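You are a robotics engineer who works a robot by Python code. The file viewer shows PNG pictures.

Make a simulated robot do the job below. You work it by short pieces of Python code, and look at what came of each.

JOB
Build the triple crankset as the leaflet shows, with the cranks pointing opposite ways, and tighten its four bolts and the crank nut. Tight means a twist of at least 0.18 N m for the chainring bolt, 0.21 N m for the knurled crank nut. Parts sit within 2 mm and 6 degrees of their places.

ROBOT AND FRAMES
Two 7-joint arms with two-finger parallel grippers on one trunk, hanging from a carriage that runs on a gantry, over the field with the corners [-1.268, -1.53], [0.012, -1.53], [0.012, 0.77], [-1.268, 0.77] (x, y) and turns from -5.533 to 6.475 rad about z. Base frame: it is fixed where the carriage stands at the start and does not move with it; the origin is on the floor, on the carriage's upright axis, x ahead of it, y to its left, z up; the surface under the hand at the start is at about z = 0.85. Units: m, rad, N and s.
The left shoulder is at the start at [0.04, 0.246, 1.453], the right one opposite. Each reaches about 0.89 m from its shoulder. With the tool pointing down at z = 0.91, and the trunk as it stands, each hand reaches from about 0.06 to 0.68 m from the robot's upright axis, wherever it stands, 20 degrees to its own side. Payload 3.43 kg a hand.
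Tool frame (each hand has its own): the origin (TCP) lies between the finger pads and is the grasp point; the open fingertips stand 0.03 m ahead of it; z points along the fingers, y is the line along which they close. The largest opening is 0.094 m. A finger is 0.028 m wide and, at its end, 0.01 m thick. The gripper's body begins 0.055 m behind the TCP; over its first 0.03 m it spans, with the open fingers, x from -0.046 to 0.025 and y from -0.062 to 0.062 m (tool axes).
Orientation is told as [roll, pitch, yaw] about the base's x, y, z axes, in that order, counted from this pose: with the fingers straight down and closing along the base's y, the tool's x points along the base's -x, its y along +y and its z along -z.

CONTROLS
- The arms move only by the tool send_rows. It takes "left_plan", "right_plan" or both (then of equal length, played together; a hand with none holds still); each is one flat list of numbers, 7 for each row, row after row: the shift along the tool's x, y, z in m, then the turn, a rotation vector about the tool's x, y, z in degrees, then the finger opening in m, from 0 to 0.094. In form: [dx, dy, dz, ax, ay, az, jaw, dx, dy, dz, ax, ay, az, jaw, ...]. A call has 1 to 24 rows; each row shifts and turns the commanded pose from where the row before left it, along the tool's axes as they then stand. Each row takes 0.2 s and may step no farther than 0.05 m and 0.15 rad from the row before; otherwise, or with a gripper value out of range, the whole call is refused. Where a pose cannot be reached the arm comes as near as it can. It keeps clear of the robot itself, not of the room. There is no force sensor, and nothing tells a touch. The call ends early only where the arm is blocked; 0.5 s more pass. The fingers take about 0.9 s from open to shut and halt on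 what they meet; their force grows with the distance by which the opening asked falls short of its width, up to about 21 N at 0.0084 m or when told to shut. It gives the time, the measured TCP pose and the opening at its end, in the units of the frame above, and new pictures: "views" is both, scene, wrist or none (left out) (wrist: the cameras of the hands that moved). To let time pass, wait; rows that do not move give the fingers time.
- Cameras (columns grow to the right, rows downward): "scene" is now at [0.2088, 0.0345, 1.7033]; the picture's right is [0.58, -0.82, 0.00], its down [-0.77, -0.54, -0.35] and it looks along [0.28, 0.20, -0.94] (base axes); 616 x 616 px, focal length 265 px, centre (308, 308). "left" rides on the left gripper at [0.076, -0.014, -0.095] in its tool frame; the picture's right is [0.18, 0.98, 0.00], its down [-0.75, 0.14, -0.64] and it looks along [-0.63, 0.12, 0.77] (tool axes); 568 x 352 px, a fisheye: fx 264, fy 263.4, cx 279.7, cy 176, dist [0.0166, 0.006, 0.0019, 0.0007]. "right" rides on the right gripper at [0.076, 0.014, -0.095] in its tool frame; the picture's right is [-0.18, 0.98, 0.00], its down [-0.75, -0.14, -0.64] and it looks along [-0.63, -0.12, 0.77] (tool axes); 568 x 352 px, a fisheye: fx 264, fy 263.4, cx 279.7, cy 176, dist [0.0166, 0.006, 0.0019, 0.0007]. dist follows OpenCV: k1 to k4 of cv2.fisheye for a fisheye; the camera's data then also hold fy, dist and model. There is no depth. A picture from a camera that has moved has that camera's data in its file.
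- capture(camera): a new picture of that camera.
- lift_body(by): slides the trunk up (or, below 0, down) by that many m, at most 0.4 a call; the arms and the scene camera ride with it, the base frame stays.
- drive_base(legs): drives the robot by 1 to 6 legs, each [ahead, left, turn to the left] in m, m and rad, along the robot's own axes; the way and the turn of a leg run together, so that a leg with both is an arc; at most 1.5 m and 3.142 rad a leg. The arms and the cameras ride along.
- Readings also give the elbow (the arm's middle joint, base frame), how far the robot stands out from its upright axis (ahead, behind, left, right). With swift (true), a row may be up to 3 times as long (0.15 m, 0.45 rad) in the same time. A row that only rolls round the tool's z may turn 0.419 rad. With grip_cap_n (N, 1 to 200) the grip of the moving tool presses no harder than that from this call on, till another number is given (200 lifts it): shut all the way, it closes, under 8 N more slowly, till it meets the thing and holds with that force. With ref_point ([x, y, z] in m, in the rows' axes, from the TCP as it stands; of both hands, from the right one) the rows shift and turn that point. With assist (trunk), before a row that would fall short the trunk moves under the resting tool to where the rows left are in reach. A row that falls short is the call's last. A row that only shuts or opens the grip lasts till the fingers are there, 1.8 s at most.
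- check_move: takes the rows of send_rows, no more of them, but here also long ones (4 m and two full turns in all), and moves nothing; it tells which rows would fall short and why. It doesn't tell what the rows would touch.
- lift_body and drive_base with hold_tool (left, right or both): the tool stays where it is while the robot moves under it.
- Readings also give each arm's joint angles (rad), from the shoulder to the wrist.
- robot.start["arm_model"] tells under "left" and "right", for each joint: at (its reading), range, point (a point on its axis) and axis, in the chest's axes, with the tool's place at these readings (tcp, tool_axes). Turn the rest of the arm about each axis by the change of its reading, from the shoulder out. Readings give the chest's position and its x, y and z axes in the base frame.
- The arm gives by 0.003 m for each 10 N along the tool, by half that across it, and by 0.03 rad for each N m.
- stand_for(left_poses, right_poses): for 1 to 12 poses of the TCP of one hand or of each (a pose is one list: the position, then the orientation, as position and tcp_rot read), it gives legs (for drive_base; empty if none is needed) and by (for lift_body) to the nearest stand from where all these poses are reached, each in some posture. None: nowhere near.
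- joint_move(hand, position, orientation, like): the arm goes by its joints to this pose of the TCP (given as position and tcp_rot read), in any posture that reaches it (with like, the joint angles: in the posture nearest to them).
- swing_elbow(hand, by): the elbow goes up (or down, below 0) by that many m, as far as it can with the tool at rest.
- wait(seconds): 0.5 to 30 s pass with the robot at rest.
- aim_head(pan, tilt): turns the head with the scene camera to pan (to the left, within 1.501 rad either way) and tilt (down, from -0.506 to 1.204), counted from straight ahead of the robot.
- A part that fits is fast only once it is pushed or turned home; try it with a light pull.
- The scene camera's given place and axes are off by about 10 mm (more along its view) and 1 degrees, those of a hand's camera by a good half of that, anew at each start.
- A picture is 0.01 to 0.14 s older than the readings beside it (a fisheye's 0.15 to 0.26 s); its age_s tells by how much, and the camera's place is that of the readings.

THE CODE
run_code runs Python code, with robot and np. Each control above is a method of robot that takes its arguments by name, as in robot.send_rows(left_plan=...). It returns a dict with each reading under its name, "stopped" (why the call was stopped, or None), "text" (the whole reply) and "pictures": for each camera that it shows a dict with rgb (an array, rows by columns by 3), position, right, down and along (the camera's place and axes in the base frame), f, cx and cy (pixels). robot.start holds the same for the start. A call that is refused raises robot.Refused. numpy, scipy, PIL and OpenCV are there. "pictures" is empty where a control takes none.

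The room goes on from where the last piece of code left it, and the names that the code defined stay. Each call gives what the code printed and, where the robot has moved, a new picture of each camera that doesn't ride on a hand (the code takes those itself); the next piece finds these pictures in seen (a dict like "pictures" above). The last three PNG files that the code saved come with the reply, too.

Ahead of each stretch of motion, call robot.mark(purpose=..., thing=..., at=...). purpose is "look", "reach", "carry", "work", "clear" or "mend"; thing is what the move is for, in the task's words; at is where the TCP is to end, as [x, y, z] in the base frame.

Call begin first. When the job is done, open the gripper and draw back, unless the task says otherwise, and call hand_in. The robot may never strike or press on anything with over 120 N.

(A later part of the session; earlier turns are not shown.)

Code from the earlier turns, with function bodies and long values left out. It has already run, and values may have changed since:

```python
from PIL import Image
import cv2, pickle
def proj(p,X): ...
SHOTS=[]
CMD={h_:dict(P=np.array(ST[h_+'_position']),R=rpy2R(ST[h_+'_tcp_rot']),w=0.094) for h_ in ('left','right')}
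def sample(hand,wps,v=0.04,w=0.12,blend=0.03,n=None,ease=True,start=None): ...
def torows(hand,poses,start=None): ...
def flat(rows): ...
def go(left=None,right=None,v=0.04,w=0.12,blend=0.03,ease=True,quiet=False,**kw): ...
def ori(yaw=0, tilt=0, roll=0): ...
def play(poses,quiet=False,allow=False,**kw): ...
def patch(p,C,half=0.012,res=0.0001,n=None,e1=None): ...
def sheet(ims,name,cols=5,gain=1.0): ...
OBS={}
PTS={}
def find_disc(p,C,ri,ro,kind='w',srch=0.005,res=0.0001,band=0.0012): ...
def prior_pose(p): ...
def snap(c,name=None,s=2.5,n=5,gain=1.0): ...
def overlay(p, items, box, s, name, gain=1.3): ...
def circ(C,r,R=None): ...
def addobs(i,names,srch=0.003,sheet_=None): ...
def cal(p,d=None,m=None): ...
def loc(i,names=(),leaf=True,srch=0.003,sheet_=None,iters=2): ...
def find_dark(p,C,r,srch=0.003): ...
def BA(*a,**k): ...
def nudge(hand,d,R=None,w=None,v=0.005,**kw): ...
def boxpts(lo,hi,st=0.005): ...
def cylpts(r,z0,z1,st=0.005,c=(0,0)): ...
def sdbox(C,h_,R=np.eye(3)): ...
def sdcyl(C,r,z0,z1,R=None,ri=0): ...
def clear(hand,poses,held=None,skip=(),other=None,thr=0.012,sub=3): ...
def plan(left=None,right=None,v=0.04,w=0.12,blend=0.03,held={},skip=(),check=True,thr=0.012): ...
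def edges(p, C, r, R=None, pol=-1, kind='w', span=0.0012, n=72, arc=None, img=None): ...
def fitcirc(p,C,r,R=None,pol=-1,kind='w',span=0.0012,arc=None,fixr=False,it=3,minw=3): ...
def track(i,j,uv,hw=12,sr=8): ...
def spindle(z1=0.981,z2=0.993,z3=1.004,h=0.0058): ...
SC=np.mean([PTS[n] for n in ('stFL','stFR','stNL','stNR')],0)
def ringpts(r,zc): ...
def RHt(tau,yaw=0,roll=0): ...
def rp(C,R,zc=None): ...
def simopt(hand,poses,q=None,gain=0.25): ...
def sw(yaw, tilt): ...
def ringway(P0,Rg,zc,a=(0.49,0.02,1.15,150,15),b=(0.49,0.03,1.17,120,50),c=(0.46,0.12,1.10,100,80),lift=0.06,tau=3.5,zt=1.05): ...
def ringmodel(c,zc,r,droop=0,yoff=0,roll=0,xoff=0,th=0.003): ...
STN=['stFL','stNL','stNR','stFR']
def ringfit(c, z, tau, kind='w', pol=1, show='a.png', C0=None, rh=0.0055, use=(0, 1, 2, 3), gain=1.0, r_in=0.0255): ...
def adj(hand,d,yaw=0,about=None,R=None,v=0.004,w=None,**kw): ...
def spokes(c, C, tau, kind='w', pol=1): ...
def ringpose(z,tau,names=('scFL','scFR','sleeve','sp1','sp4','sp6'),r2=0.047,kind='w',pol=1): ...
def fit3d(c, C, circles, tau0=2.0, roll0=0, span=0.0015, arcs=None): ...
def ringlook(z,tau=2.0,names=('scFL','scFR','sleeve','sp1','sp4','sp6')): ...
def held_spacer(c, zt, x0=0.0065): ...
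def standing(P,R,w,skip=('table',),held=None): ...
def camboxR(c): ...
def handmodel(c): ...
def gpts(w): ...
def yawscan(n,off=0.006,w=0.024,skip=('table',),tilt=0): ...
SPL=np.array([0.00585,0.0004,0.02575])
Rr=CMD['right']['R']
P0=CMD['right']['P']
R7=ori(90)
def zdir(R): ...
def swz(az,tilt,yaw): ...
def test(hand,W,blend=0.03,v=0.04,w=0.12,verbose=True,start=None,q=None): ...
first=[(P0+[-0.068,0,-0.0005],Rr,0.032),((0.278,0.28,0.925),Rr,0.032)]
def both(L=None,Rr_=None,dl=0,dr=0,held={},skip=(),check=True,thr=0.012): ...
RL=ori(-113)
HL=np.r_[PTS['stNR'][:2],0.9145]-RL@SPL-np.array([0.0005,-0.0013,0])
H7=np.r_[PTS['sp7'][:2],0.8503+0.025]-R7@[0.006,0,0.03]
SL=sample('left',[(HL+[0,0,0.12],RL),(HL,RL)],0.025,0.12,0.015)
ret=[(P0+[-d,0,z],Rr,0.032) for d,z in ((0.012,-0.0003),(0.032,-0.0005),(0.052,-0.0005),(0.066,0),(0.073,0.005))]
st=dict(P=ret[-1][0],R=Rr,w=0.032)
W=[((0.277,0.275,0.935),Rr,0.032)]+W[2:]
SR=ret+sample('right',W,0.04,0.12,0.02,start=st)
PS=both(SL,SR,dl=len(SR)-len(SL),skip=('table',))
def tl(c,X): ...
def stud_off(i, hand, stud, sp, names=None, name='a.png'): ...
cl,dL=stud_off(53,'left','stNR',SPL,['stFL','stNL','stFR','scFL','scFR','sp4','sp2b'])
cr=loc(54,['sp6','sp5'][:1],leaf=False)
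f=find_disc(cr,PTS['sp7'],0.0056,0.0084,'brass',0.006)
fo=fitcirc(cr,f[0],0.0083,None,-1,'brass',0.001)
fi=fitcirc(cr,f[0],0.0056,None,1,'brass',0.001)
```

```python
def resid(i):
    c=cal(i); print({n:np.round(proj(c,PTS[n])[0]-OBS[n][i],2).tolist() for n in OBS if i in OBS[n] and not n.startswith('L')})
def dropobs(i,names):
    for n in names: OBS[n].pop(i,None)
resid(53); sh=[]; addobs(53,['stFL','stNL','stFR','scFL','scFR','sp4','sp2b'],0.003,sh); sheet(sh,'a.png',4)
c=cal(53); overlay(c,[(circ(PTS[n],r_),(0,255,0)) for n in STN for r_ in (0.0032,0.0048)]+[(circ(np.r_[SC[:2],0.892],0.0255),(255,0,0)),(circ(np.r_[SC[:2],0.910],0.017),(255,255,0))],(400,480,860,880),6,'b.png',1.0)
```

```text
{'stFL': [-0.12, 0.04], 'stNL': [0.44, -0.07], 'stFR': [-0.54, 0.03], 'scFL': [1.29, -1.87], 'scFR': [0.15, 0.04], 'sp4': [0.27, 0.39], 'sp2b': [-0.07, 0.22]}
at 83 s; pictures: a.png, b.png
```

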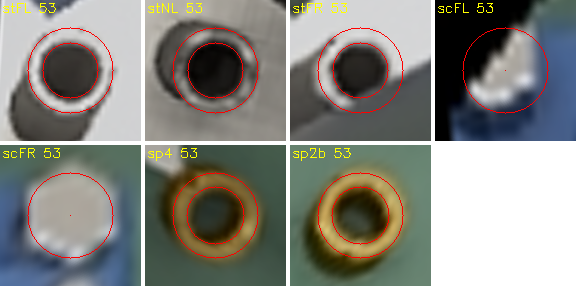

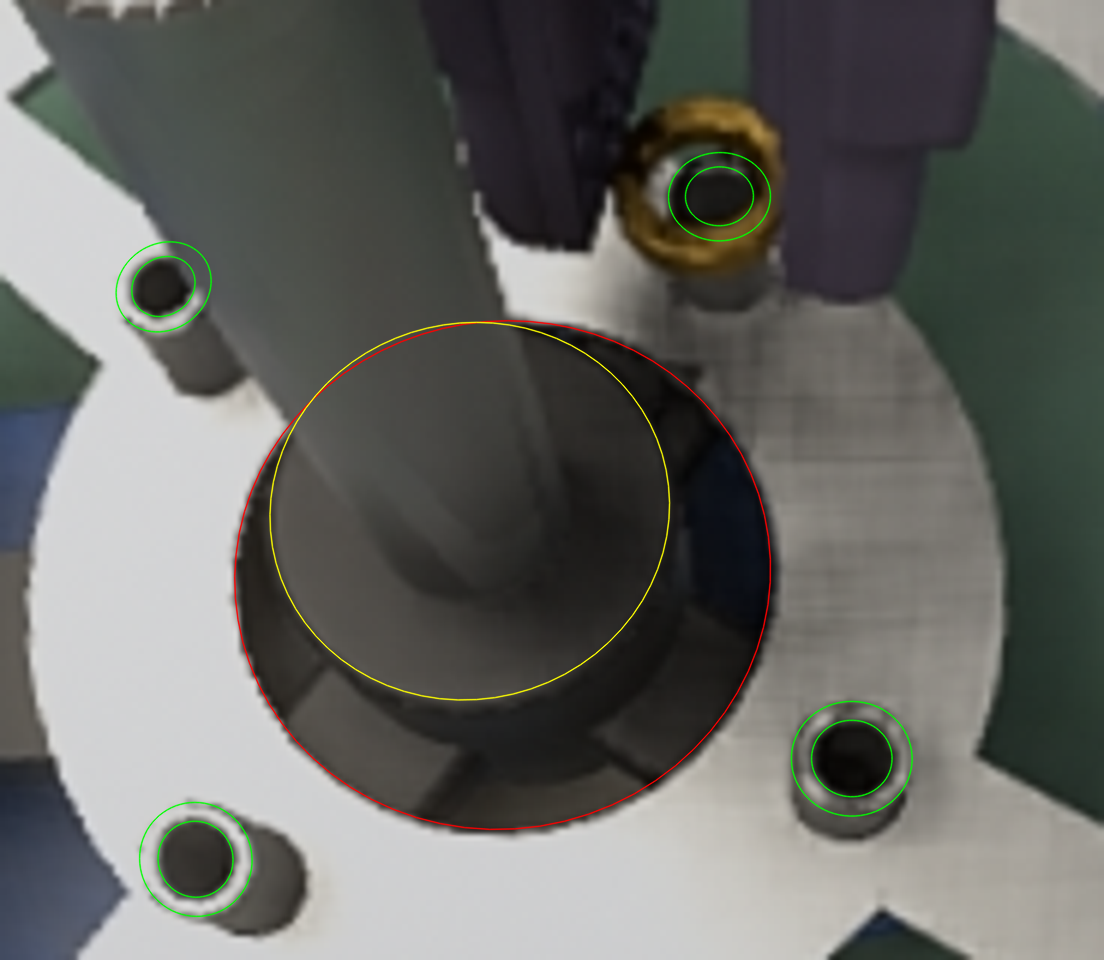

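```python
def loc2(i,studs=(),names=(),leaf=False,rb=0.00325):
    p=SHOTS[i]; prior_pose(p)
    for n in OBS: OBS[n].pop(i,None)
    for it in range(2):
        c=cal(i)
        for n in studs:
            f=find_dark(c,PTS[n],rb,0.003); f=fitcirc(c,f[0],rb,None,1,'w',0.0007); OBS[n][i]=proj(c,f[0])[0]
        if it==0:
            import io,contextlib
            with contextlib.redirect_stdout(io.StringIO()): loc(i,names,leaf,iters=1)
        else: c=loc(i,names,leaf,iters=1)
    resid(i); return c
def sp_view(c,stud,sp,name='a.png'):
    X=c['P']+c['R']@sp; d=PTS[stud]-X; print('stud - spacer mm',np.round(d*1000,2))
    uv=proj(c,X)[0]; U=(567-uv[0])*2.5; V=(351-uv[1])*2.5
    it=[(circ(PTS[stud],0.0048),(0,255,0)),(circ(PTS[stud],0.0032),(0,255,0)),(circ(X,0.0084),(255,0,0)),(circ(X,0.0054),(255,0,0))]
    im1=overlay(c,it,(U-90,V-80,U+90,V+100),9,None,1.6); im2=overlay(c,[],(U-90,V-80,U+90,V+100),9,None,1.6); Image.fromarray(np.hstack([im1,im2])).save(name); return d
cl=loc2(53,['stFL','stNL','stFR'],['scFR','sp2b']); dL=sp_view(cl,'stNR',SPL)
```

```text
loc 53 5 rms 0.23 max 0.28 stNL d [-0.2 -1.5 -0.3 -0.6 -0.9 -0.6] true-cmd [ 2.5 -0.3 -1.2] [-0.6  3.8  0.9]
{'stFL': [-0.1, 0.01], 'stNL': [0.28, 0.0], 'stFR': [-0.26, 0.07], 'scFR': [0.26, -0.09], 'sp2b': [0.07, 0.14]}
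stud - spacer mm [-1.85 -0.99 -6.29]
at 83 s; pictures: a.png
```

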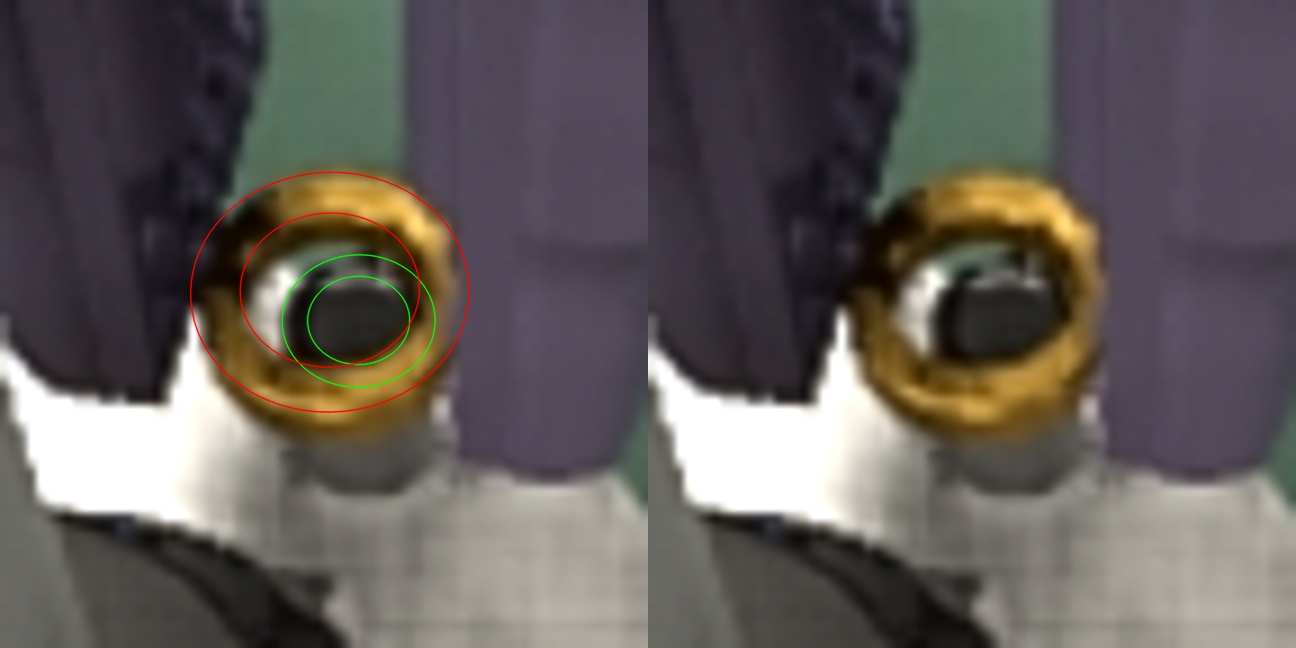

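```python
def mv(hand,d,w=None,R=None): return [(CMD[hand]['P']+np.array(d,float),R,w)]
dR=cr['R']@(tl(cr,f[0])-[0.006,0,0.026]); print(dR)
robot.mark(purpose='reach',thing='spacer beside the empty rack (left hand centres its spacer over the stud)',at=[float(x) for x in CMD['right']['P']+dR])
r=go(left=mv('left',[dL[0],dL[1],-0.001]),right=mv('right',dR),v=0.012)
a=snap('left'); b=snap('right','r.png')
cl=loc2(a['id'],['stFL','stNL','stFR'],['scFR','sp2b']); dL=sp_view(cl,'stNR',SPL)
cr=loc(b['id'],['sp6'],leaf=False); f=find_disc(cr,PTS['sp7'],0.0056,0.0084,'brass',0.006); print(f[0],tl(cr,f[0])*1000)
```

```text
[-0.0022 -0.0024 -0.0244]
left t 84.5 P [0.3871, 0.2511, 0.9376] w 0.0159 err mm [ 1.6 -0.9 -1.7] deg [0.01 0.31 0.07] q [1.569, -0.108, -2.122, 1.539, -1.019, 0.019, 1.251] cz 1.3726
right t 84.5 P [0.4539, 0.0006, 0.8813] w 0.0248 err mm [-0.8  1.2  0.4] deg [ 0.11 -0.11  0.18] q [0.953, 0.857, -1.367, 1.525, -1.262, -0.377, 0.569] cz 1.3726
shot 55 left
shot 56 right
loc 55 5 rms 0.25 max 0.33 sp2b d [ 1.3 -0.1 -0.7 -0.6 -1.3 -0.6] true-cmd [ 2.6 -0.9 -1.6] [0.4 3.5 1.8]
{'stFL': [-0.08, 0.02], 'stNL': [0.27, 0.04], 'stFR': [-0.17, -0.17], 'scFR': [0.27, -0.04], 'sp2b': [0.1, 0.32]}
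stud - spacer mm [-0.15  0.59 -4.95]
loc 56 1 rms 1.31 max 1.31 sp6 d [ 0.8  1.4  0.   0.2 -0.1 -1.4] true-cmd [0.8 3.1 0.5] [ 1.3 -2.4  0.1]
[ 0.4553 -0.0044  0.8541] [ 6.977   0.3029 27.3283]
at 84 s; pictures: scene, r.png, a.png
```

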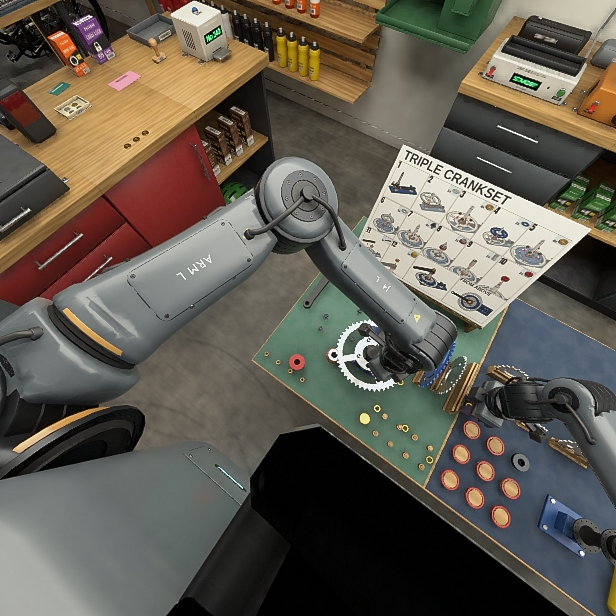

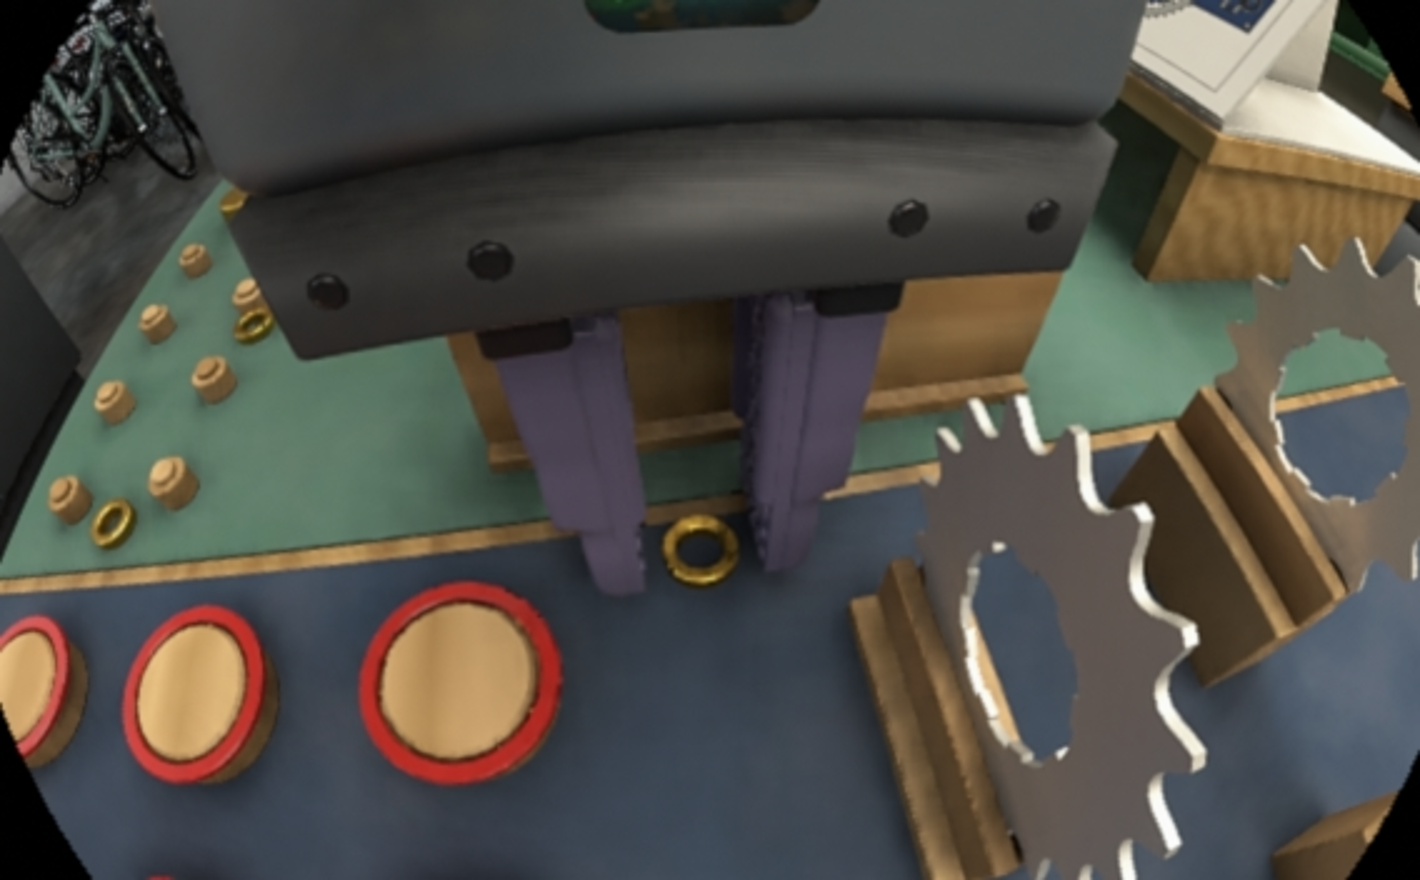

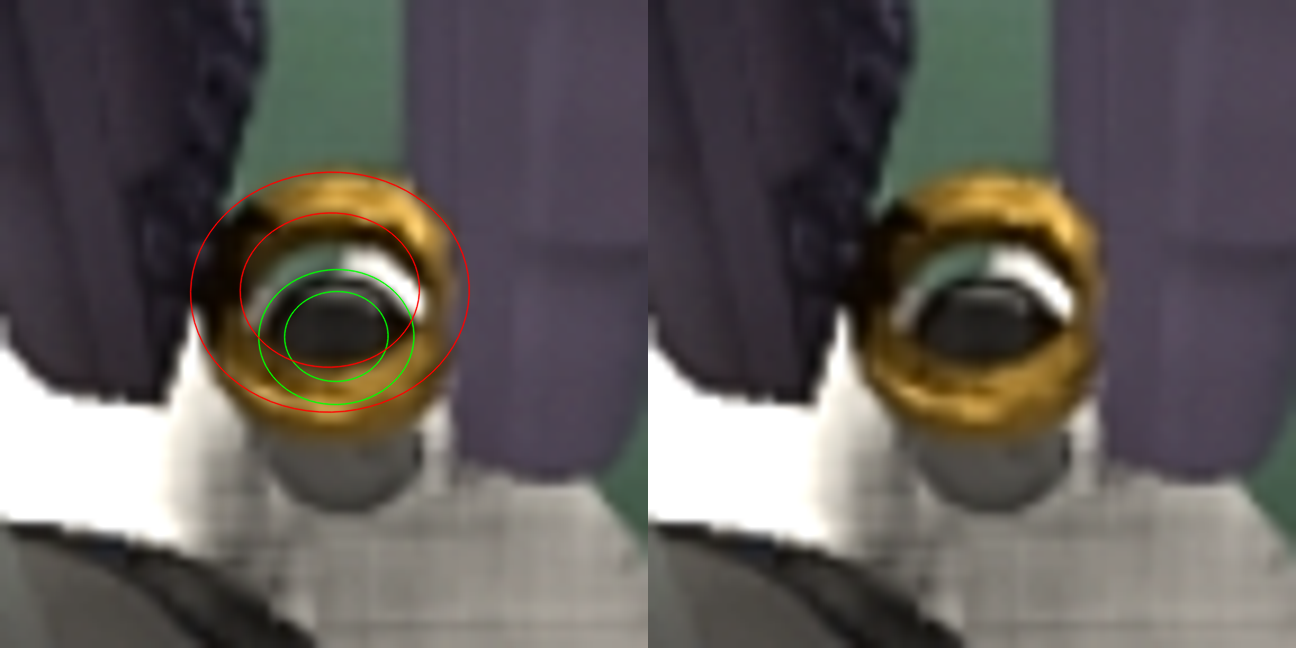

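```python
cL=CMD['left']; cR=CMD['right']
Lp=[(cL['P']+np.array(d)/1000,cL['R'],cL['w']) for d in ([-0.1,0.5,-0.5],[-0.1,0.5,-2],[-0.1,0.5,-4],[-0.1,0.5,-7],[-0.1,0.5,-9.5])]
Pn=cR['P']+[0,-0.0005,-0.001]
Rp=[(Pn,cR['R'],0.024),(Pn,cR['R'],0.02),(Pn,cR['R'],0.011),(Pn,cR['R'],0.011),(Pn,cR['R'],0.011)]
robot.mark(purpose='carry',thing='spacer onto the near right stud (right hand grips the next spacer)',at=[float(x) for x in Lp[-1][0]])
r=play({'left':Lp,'right':Rp})
a=snap('left'); b=snap('right','r.png')
cl=loc2(a['id'],['stFL','stNL','stFR'],['scFR','sp2b']); dL=sp_view(cl,'stNR',SPL); held_spacer(cl,0.02575,0.00585)
cr=cal(b['id']); held_spacer(cr,0.0262,0.0065); print(cr['P'])
```

```text
left t 85.7 P [0.3889, 0.2526, 0.9286] w 0.0159 err mm [ 3.5  0.1 -1.2] deg [ 0.16 -0.07  0.24] q [1.55, -0.115, -2.136, 1.522, -1.011, 0.007, 1.243] cz 1.3725
right t 85.7 P [0.4561, 0.001, 0.8793] w 0.0157 err mm [ 1.4  2.1 -0.6] deg [ 0.11 -0.11  0.07] q [0.951, 0.855, -1.367, 1.522, -1.26, -0.377, 0.567] cz 1.3725
shot 57 left
shot 58 right
loc 57 5 rms 0.26 max 0.49 sp2b d [ 0.1 -0.7  0.7 -0.6  0.  -0.7] true-cmd [ 2.4 -1.3 -0.6] [2.  0.1 2.7]
{'stFL': [0.02, -0.2], 'stNL': [0.02, 0.08], 'stFR': [0.02, 0.09], 'scFR': [-0.21, -0.07], 'sp2b': [0.02, 0.49]}
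stud - spacer mm [0.02 0.43 3.57]
disc [ 5.87  0.39 25.75] inner [ 5.58  0.39 25.75] 5.99 outer [ 6.08  0.69 25.75] 8.22
disc [ 6.51  0.42 26.2 ] inner [ 6.2   0.64 26.2 ] 5.25 outer [ 6.2  0.2 26.2] 8.54
[0.4561 0.0014 0.8803]
at 86 s; pictures: scene, r.png, a.png
```

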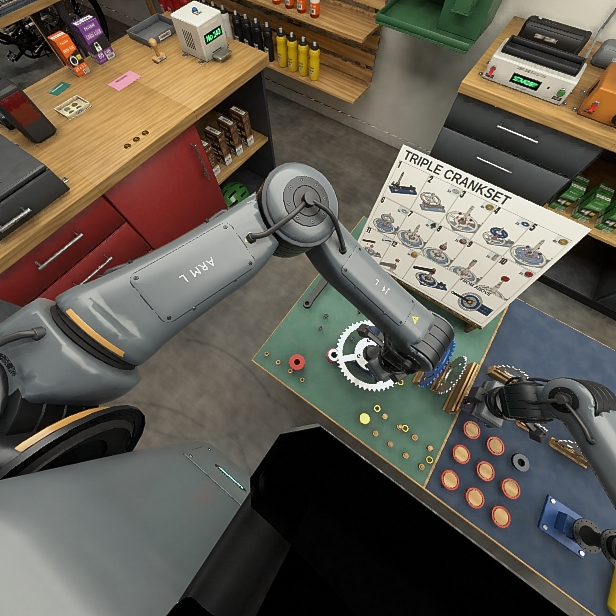

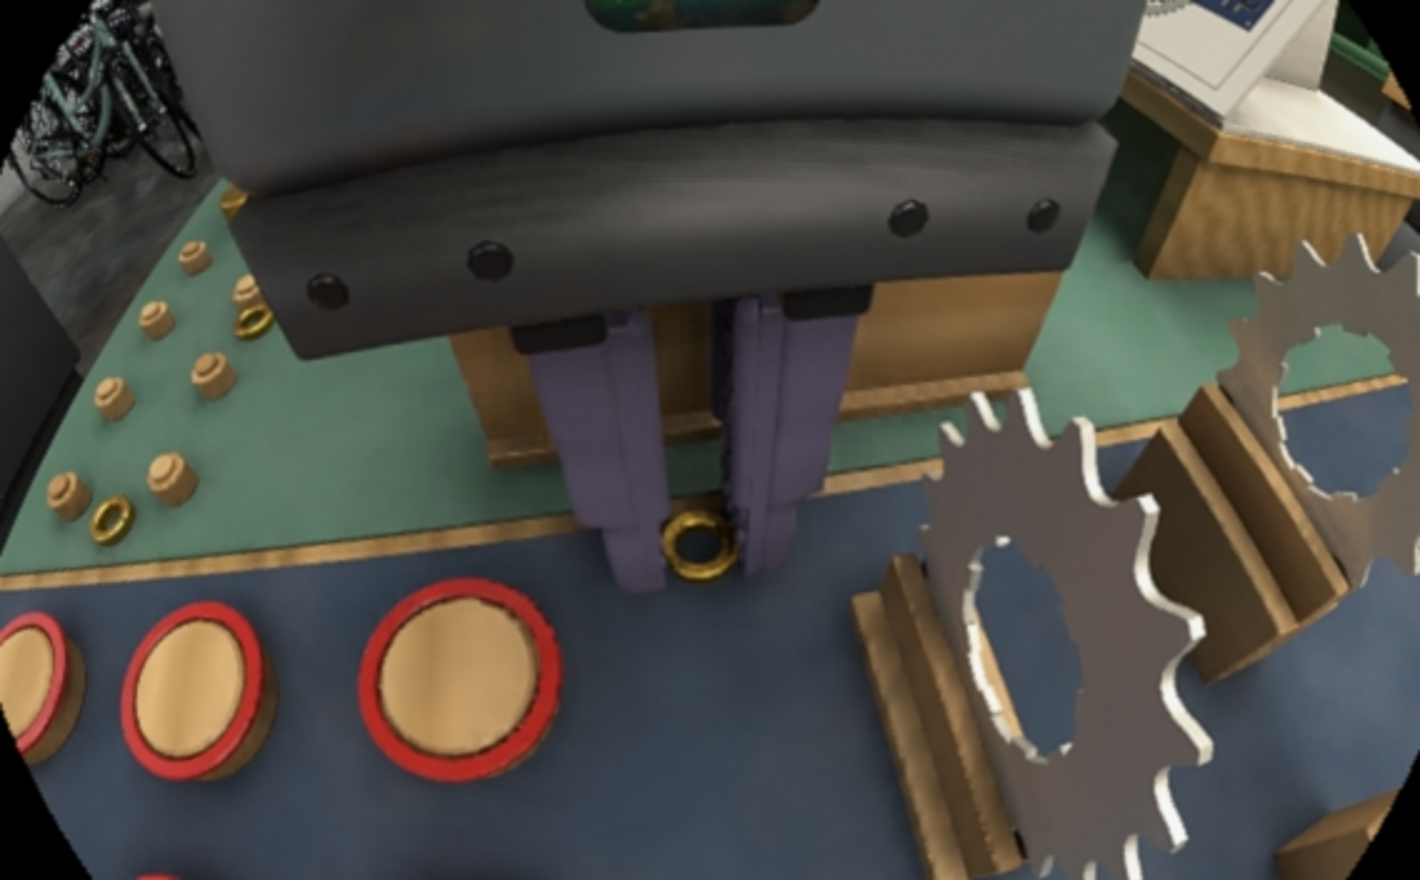

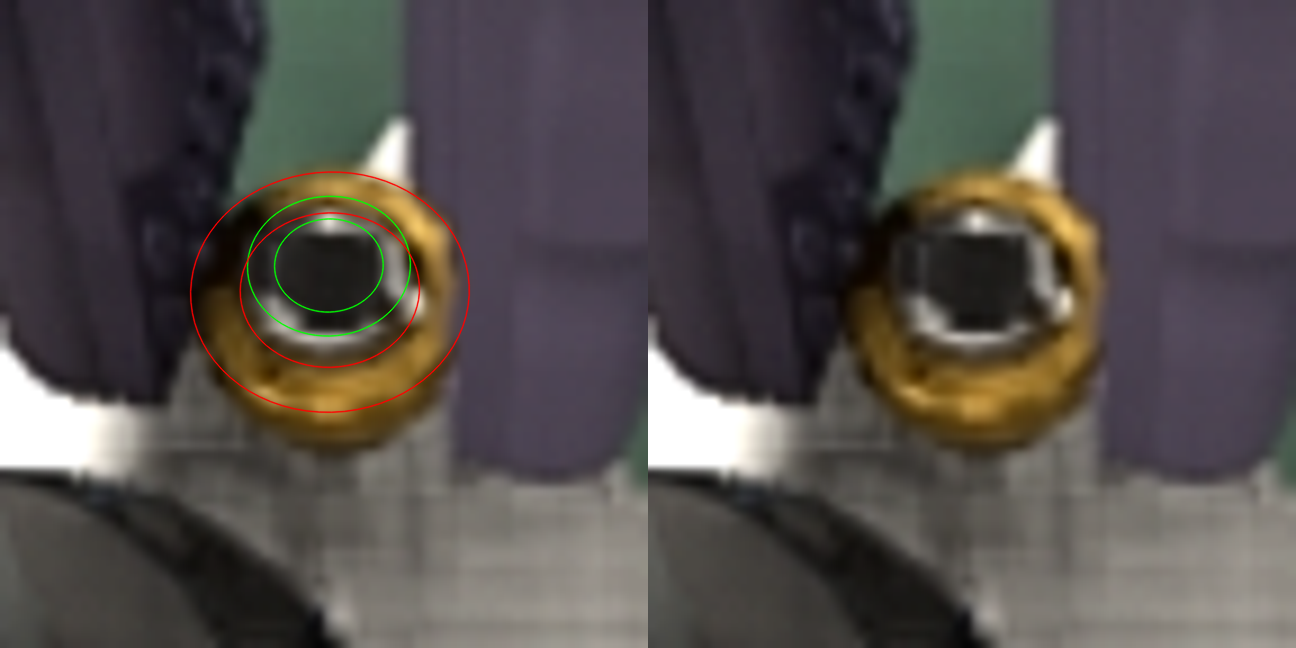

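```python
SPR=np.array([0.0064,0.0004,0.0262])
cL=CMD['left']; cR=CMD['right']
PL=cL['P']+[0,0.0002,-0.0055]
rel=[(cL['P']+[0,0.0001,-0.003],cL['R'],cL['w']),(PL,cL['R'],cL['w']),(PL,cL['R'],0.022),(PL,cL['R'],0.022),(PL+[0,0,0.004],cL['R'],0.022)]
WAIT=np.array([0.45,0.46,1.09]); R8=ori(-90)
SL=rel+sample('left',[(PL+[0,0,0.10],cL['R']),((0.385,0.27,1.08),ori(-108)),(WAIT,R8)],0.04,0.12,0.03,start=dict(P=rel[-1][0],R=cL['R'],w=0.022))
def hover(stud,R,sp,z=0.914,bias=(0,0,0)): return np.r_[PTS[stud][:2],z]-R@sp-np.array(bias)
RF=ori(23); HF=hover('stFL',RF,SPR,bias=(0.001,0.0015,0))
SR=sample('right',[(cR['P']+[0,0,0.07],cR['R']),((0.455,0.04,1.065),ori(80)),(HF+[0.008,-0.03,0.135],ori(28)),(HF+[0,0,0.09],RF),(HF,RF)],0.04,0.12,0.04)
print(len(SL),len(SR)); PS=both(SL,SR,dr=4,skip=('table',)); print(np.round(simopt('right',SR)[-1],2))
```

```text
15 17
left 21 rows; near: {'spindle': (0.0069, 'housing', 2), 'hub': (0.0102, 'tip', 3), 'stNR': (-0.0022, 'tip', 2), 'spider45': (0.0043, 'tip', 4), 'thread': (0.0048, 'cam', 4), 'ring1': (0.0023, 'tip', 4)}
right 21 rows; near: {'other': (0.0049, 'cam', 1), 'thread': (0.0102, 'housing', 21), 'spindle': (0.0066, 'rail', 21), 'hub': (0.0091, 'tip', 21), 'stFL': (0.0022, 'tip', 21)}
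every row is in reach
[ 1.49  0.08 -2.01  1.46 -1.12 -0.03  2.56]
at 86 s; pictures: scene
```

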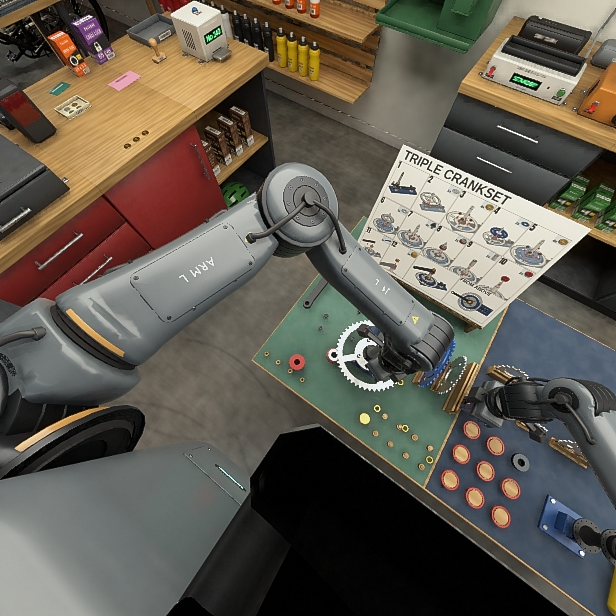

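```python
robot.mark(purpose='carry',thing='spacer to the far left stud (left hand lets go of its spacer and draws back)',at=[float(x) for x in HF])
r=play(PS)
a=snap('left','l.png'); b=snap('right','r.png')
```

```text
left t 90.8 P [0.4493, 0.4589, 1.0915] w 0.0218 err mm [-0.7 -1.1  1.5] deg [0.17 0.29 0.28] q [1.868, 0.524, -2.028, 1.902, -1.204, 0.15, 1.346] cz 1.3798
right t 90.8 P [0.4518, 0.3148, 0.9398] w 0.0157 err mm [ 2.6  3.3 -0.4] deg [ 0.26 -0.32  0.15] q [1.457, 0.082, -1.986, 1.428, -1.129, -0.056, 2.527] cz 1.3798
shot 59 left
shot 60 right
at 91 s; pictures: scene, l.png, r.png
```

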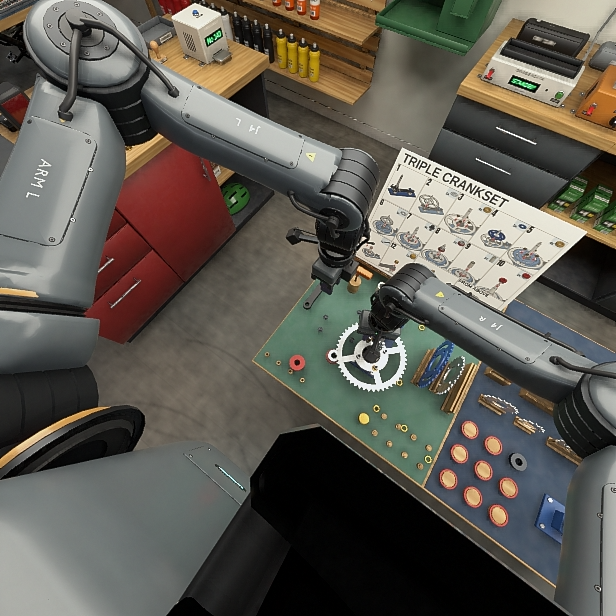

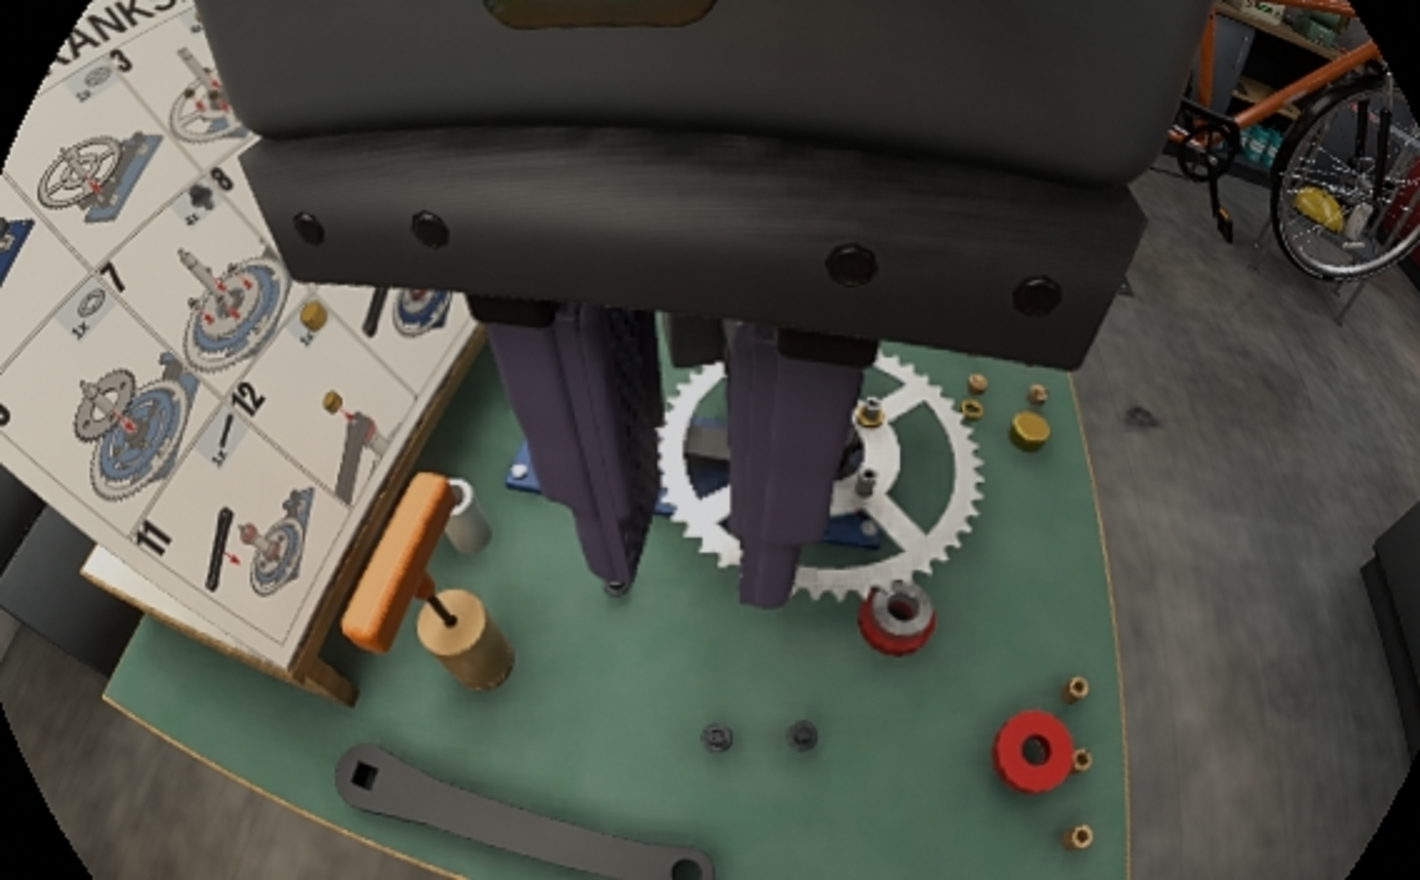

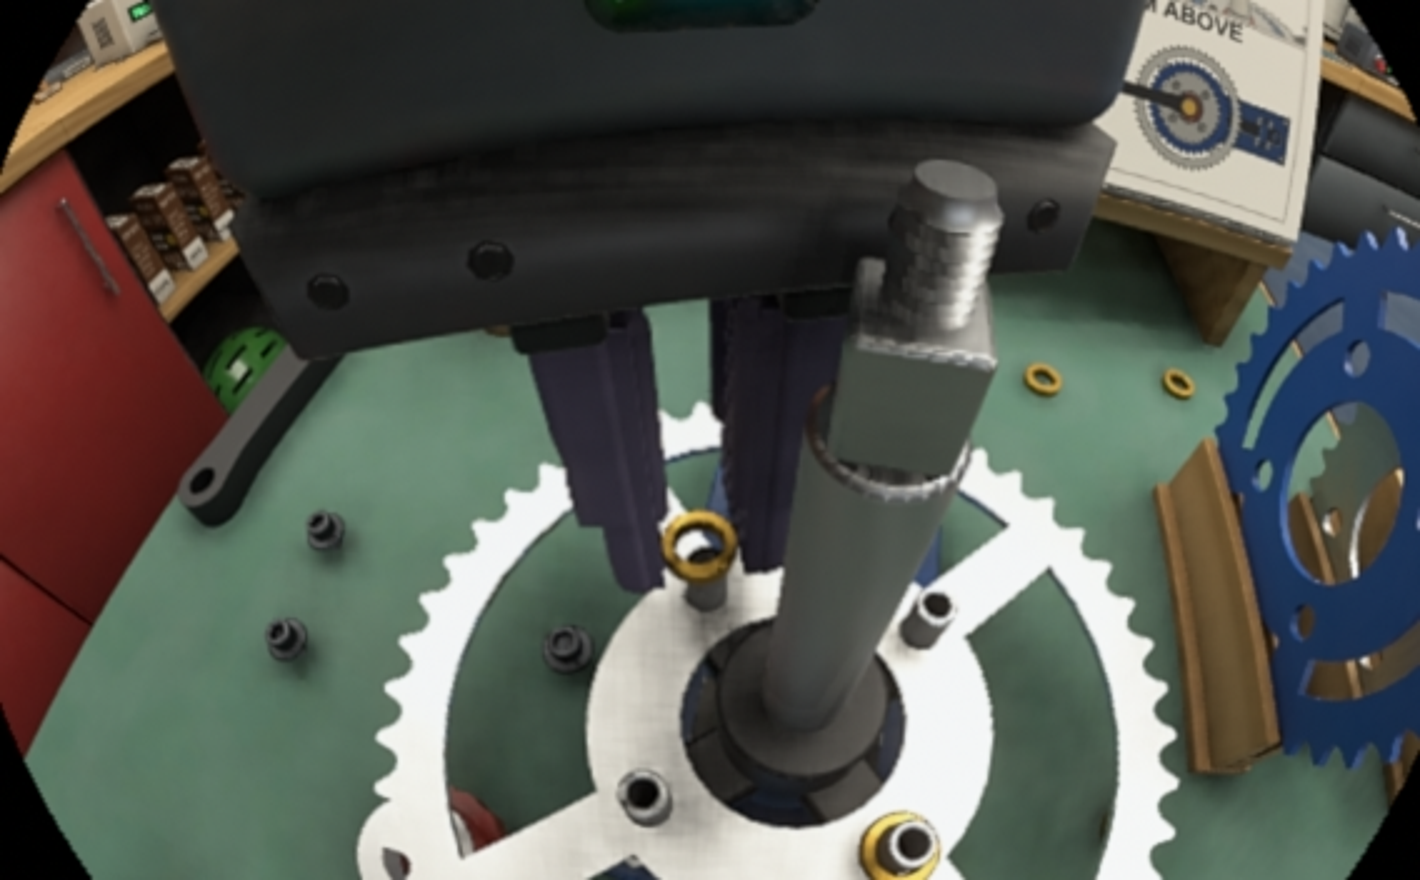

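```python
cr=loc2(60,['stNL','stNR','stFR'],['sp1','sp2b']); s_=held_spacer(cr,0.0262,0.0064); dR=sp_view(cr,'stFL',SPR)
cl=loc(59,['sp4','cupS','scFL','kh'],leaf=True); resid(59)
B={'b1':(0.5183,0.3775),'b2':(0.4455,0.4545),'b3':(0.403,0.4455),'b4':(0.4311,0.3511)}
def boltm(xy,top=0.8665,fl=0.8615,ft=0.0015):
    return [(circ([*xy,top],0.0045),(255,255,0)),(circ([*xy,fl],0.0075),(255,0,0)),(circ([*xy,0.85],0.003),(0,255,255))]
def zoom(c,X,items=(),hw=40,s=12,gain=2.0):
    uv=proj(c,X)[0]; U=round((567-uv[0]))*2.5; V=round((351-uv[1]))*2.5
    return overlay(c,items,(U-hw,V-hw,U+hw,V+hw),s,None,gain)
ims=[zoom(cr,[*B[n],0.861],boltm(B[n]),50,9) for n in ('b4','b2','b3')]+[zoom(cr,[*B[n],0.861],[],50,9) for n in ('b4','b2','b3')]
sheet(ims,'b.png',3)
```

```text
loc 60 5 rms 0.30 max 0.53 stNR d [-1.2 -0.5 -0.3  0.1  0.5  0.2] true-cmd [1.5 3.  0.4] [ 5.4 -4.6  3.3]
{'stNL': [0.05, 0.17], 'stNR': [-0.46, -0.26], 'stFR': [0.17, -0.22], 'sp1': [0.09, 0.2], 'sp2b': [0.02, -0.1]}
disc [ 5.62  0.49 26.21] inner [ 5.75  0.39 26.21] 5.63 outer [ 5.82  0.31 26.21] 8.21
stud - spacer mm [-0.59 -1.61 -7.36]
loc 59 18 rms 0.10 max 0.25 kh d [ 0.9 -0.9 -0.1 -0.1 -0.7 -0. ] true-cmd [ 0.3 -1.9  1.8] [2.3 4.9 4.9]
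{'scFL': [0.04, -0.02], 'cupS': [0.04, 0.19], 'kh': [0.22, 0.11], 'sp4': [0.05, -0.01]}
at 91 s; pictures: a.png, b.png
```

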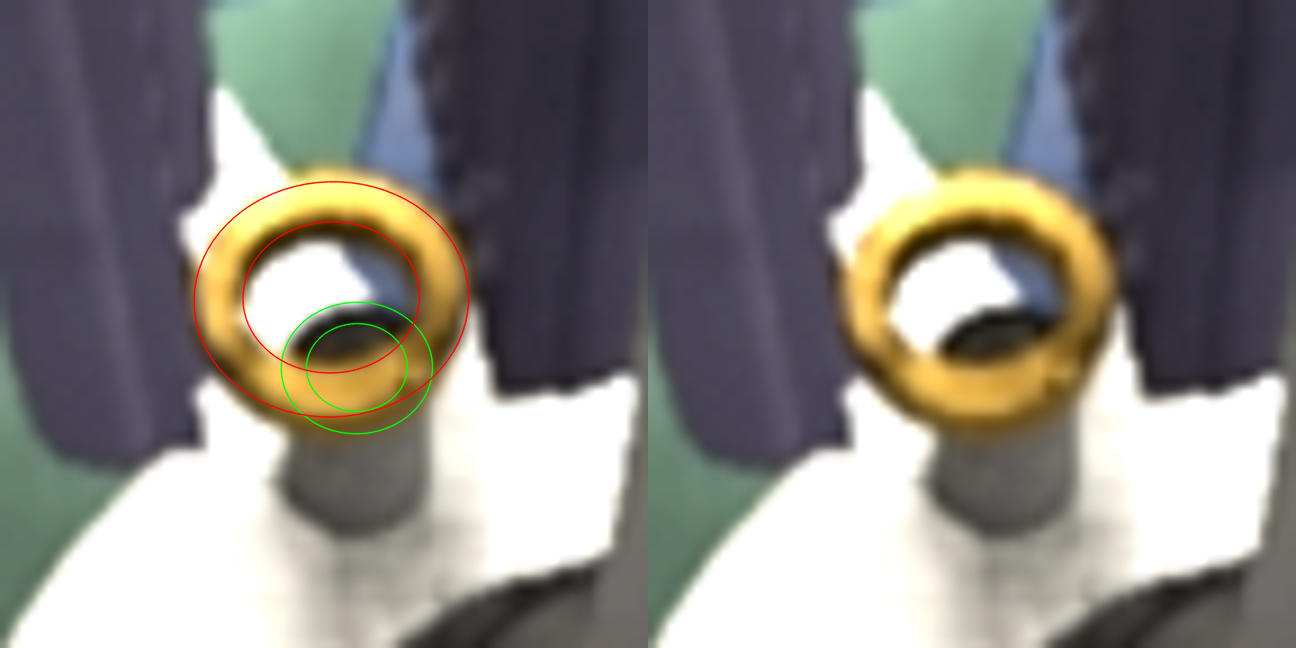

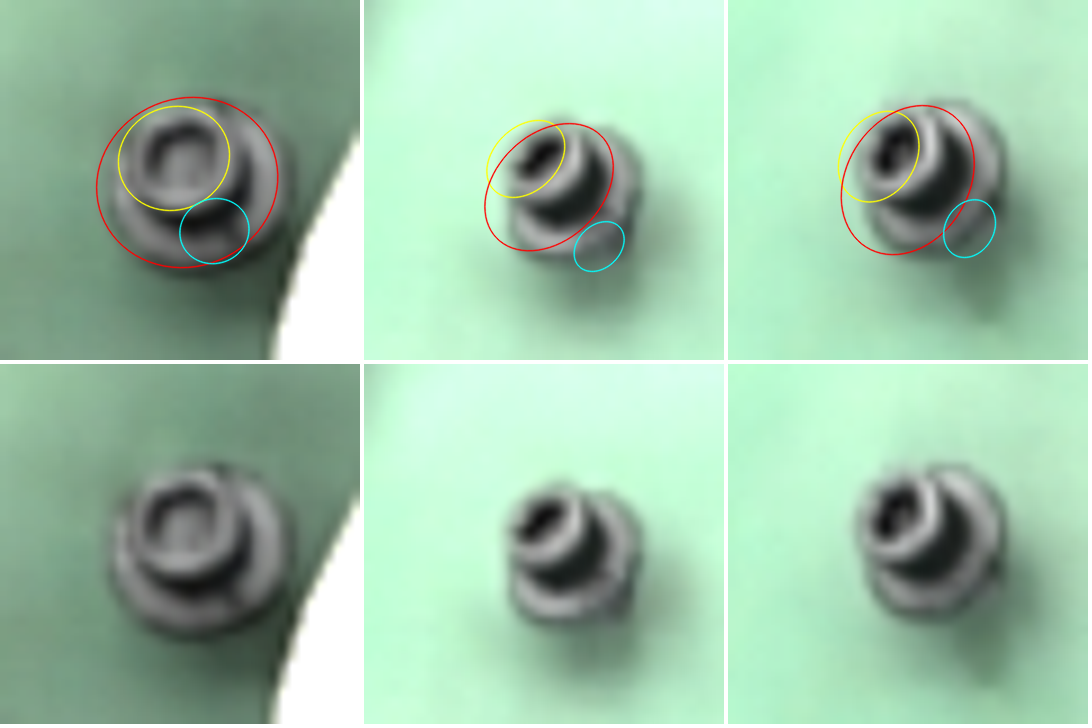

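```python
SPR=np.array([0.0059,0.0004,0.0260]); dR=PTS['stFL']-(cr['P']+cr['R']@SPR); print(dR)
def lower(hand,d,zs):
    c=CMD[hand]; return [(c['P']+[d[0],d[1],z],c['R'],c['w']) for z in zs]
gap=-dR[2]-0.004
Rp=lower('right',dR,[-0.0007,-(gap-0.0012),-(gap+0.0005),-(gap+0.003),-(gap+0.0065)])
robot.mark(purpose='carry',thing='spacer onto the far left stud',at=[float(x) for x in Rp[-1][0]])
r=play({'right':Rp})
b=snap('right'); cr=loc2(b['id'],['stNL','stNR','stFR'],['sp1','sp2b']); s_=held_spacer(cr,0.026,0.0059); dR=sp_view(cr,'stFL',SPR)
```

```text
[-0.0011 -0.0018 -0.0076]
right t 92.0 P [0.4489, 0.3124, 0.9317] w 0.0157 err mm [0.8 2.7 1.6] deg [ 0.39 -0.33  0.15] q [1.442, 0.086, -1.993, 1.426, -1.115, -0.072, 2.522] cz 1.3798
shot 61 right
loc 61 5 rms 0.31 max 0.40 stNL d [-0.2 -1.4  0.3 -0.6 -0.5  0. ] true-cmd [1.3 2.4 2.6] [ 7.7 -6.2  2.9]
{'stNL': [-0.02, 0.4], 'stNR': [-0.28, -0.25], 'stFR': [0.14, -0.25], 'sp1': [-0.0, 0.29], 'sp2b': [-0.05, 0.06]}
disc [ 5.77  0.44 26.  ] inner [ 5.76  0.48 26.  ] 5.87 outer [ 5.84  0.35 26.  ] 8.18
stud - spacer mm [0.09 0.5  0.33]
at 92 s; pictures: scene, a.png
```

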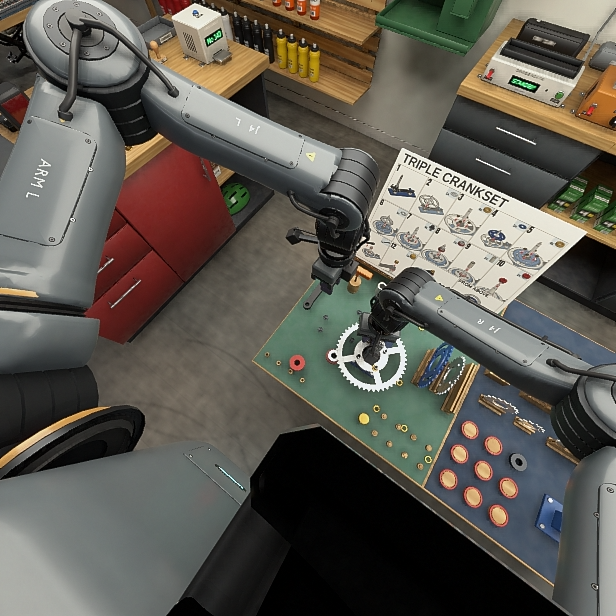

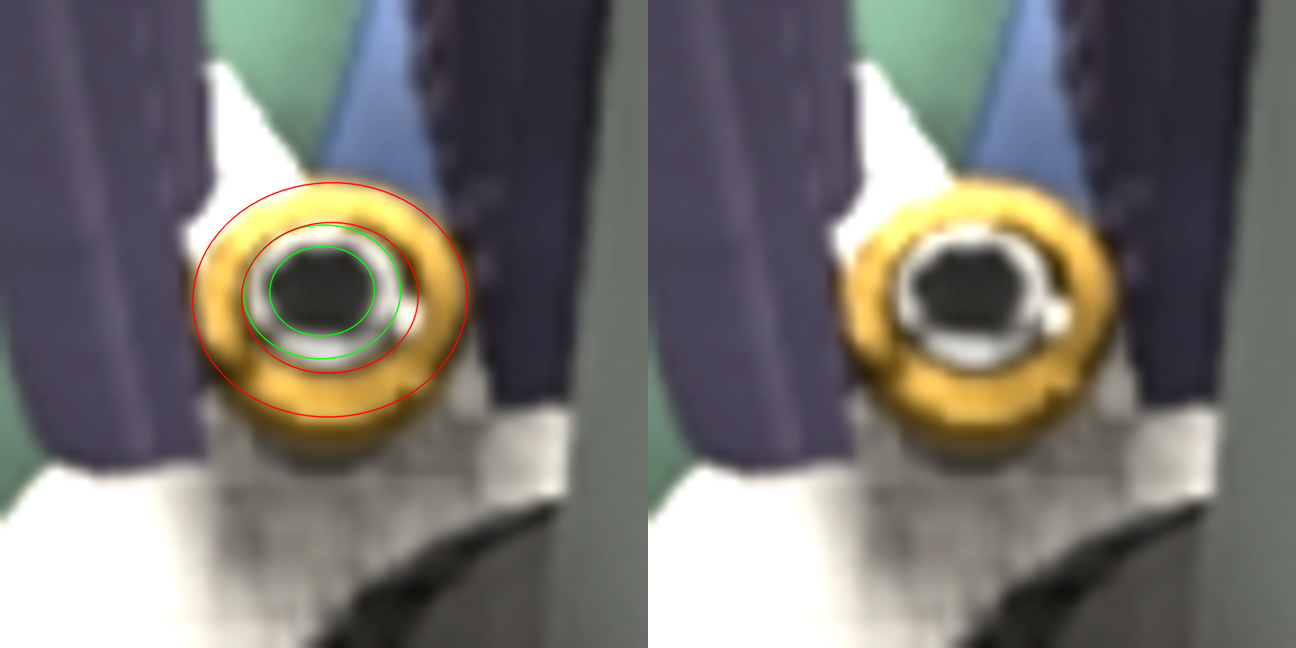

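```python
c60=cal(60); c61=cal(61); c59=cal(59)
ims=[]
for c in (c61,c60,c59):
    for n in ('b4','b2','b3'):
        im=np.clip(patch(c,[*B[n],0.8615],0.016,0.0001).astype(float)*2.2,0,255).astype(np.uint8).copy()
        for k in range(10,320,50): cv2.line(im,(k,0),(k,6),(255,0,0),1); cv2.line(im,(0,k),(6,k),(255,0,0),1)
        cv2.drawMarker(im,(160,160),(255,0,0),cv2.MARKER_CROSS,8,1); ims.append(im)
        d=np.r_[B[n],0.8615]-c['position']; print(c['id'],n,'shift per mm height (u,v) px',np.round(np.array([-d[1],-d[0]])/-d[2]*10,2))
sheet(ims,'a.png',3)
```

```text
61 b4 shift per mm height (u,v) px [-3.65 -3.46]
61 b2 shift per mm height (u,v) px [-9.71 -4.3 ]
61 b3 shift per mm height (u,v) px [-9.19 -1.81]
60 b4 shift per mm height (u,v) px [-3.35 -3.22]
60 b2 shift per mm height (u,v) px [-9.13 -4.03]
60 b3 shift per mm height (u,v) px [-8.63 -1.65]
59 b4 shift per mm height (u,v) px [5.52 0.02]
59 b2 shift per mm height (u,v) px [ 2.39 -0.42]
59 b3 shift per mm height (u,v) px [2.66 0.87]
at 92 s; pictures: a.png
```

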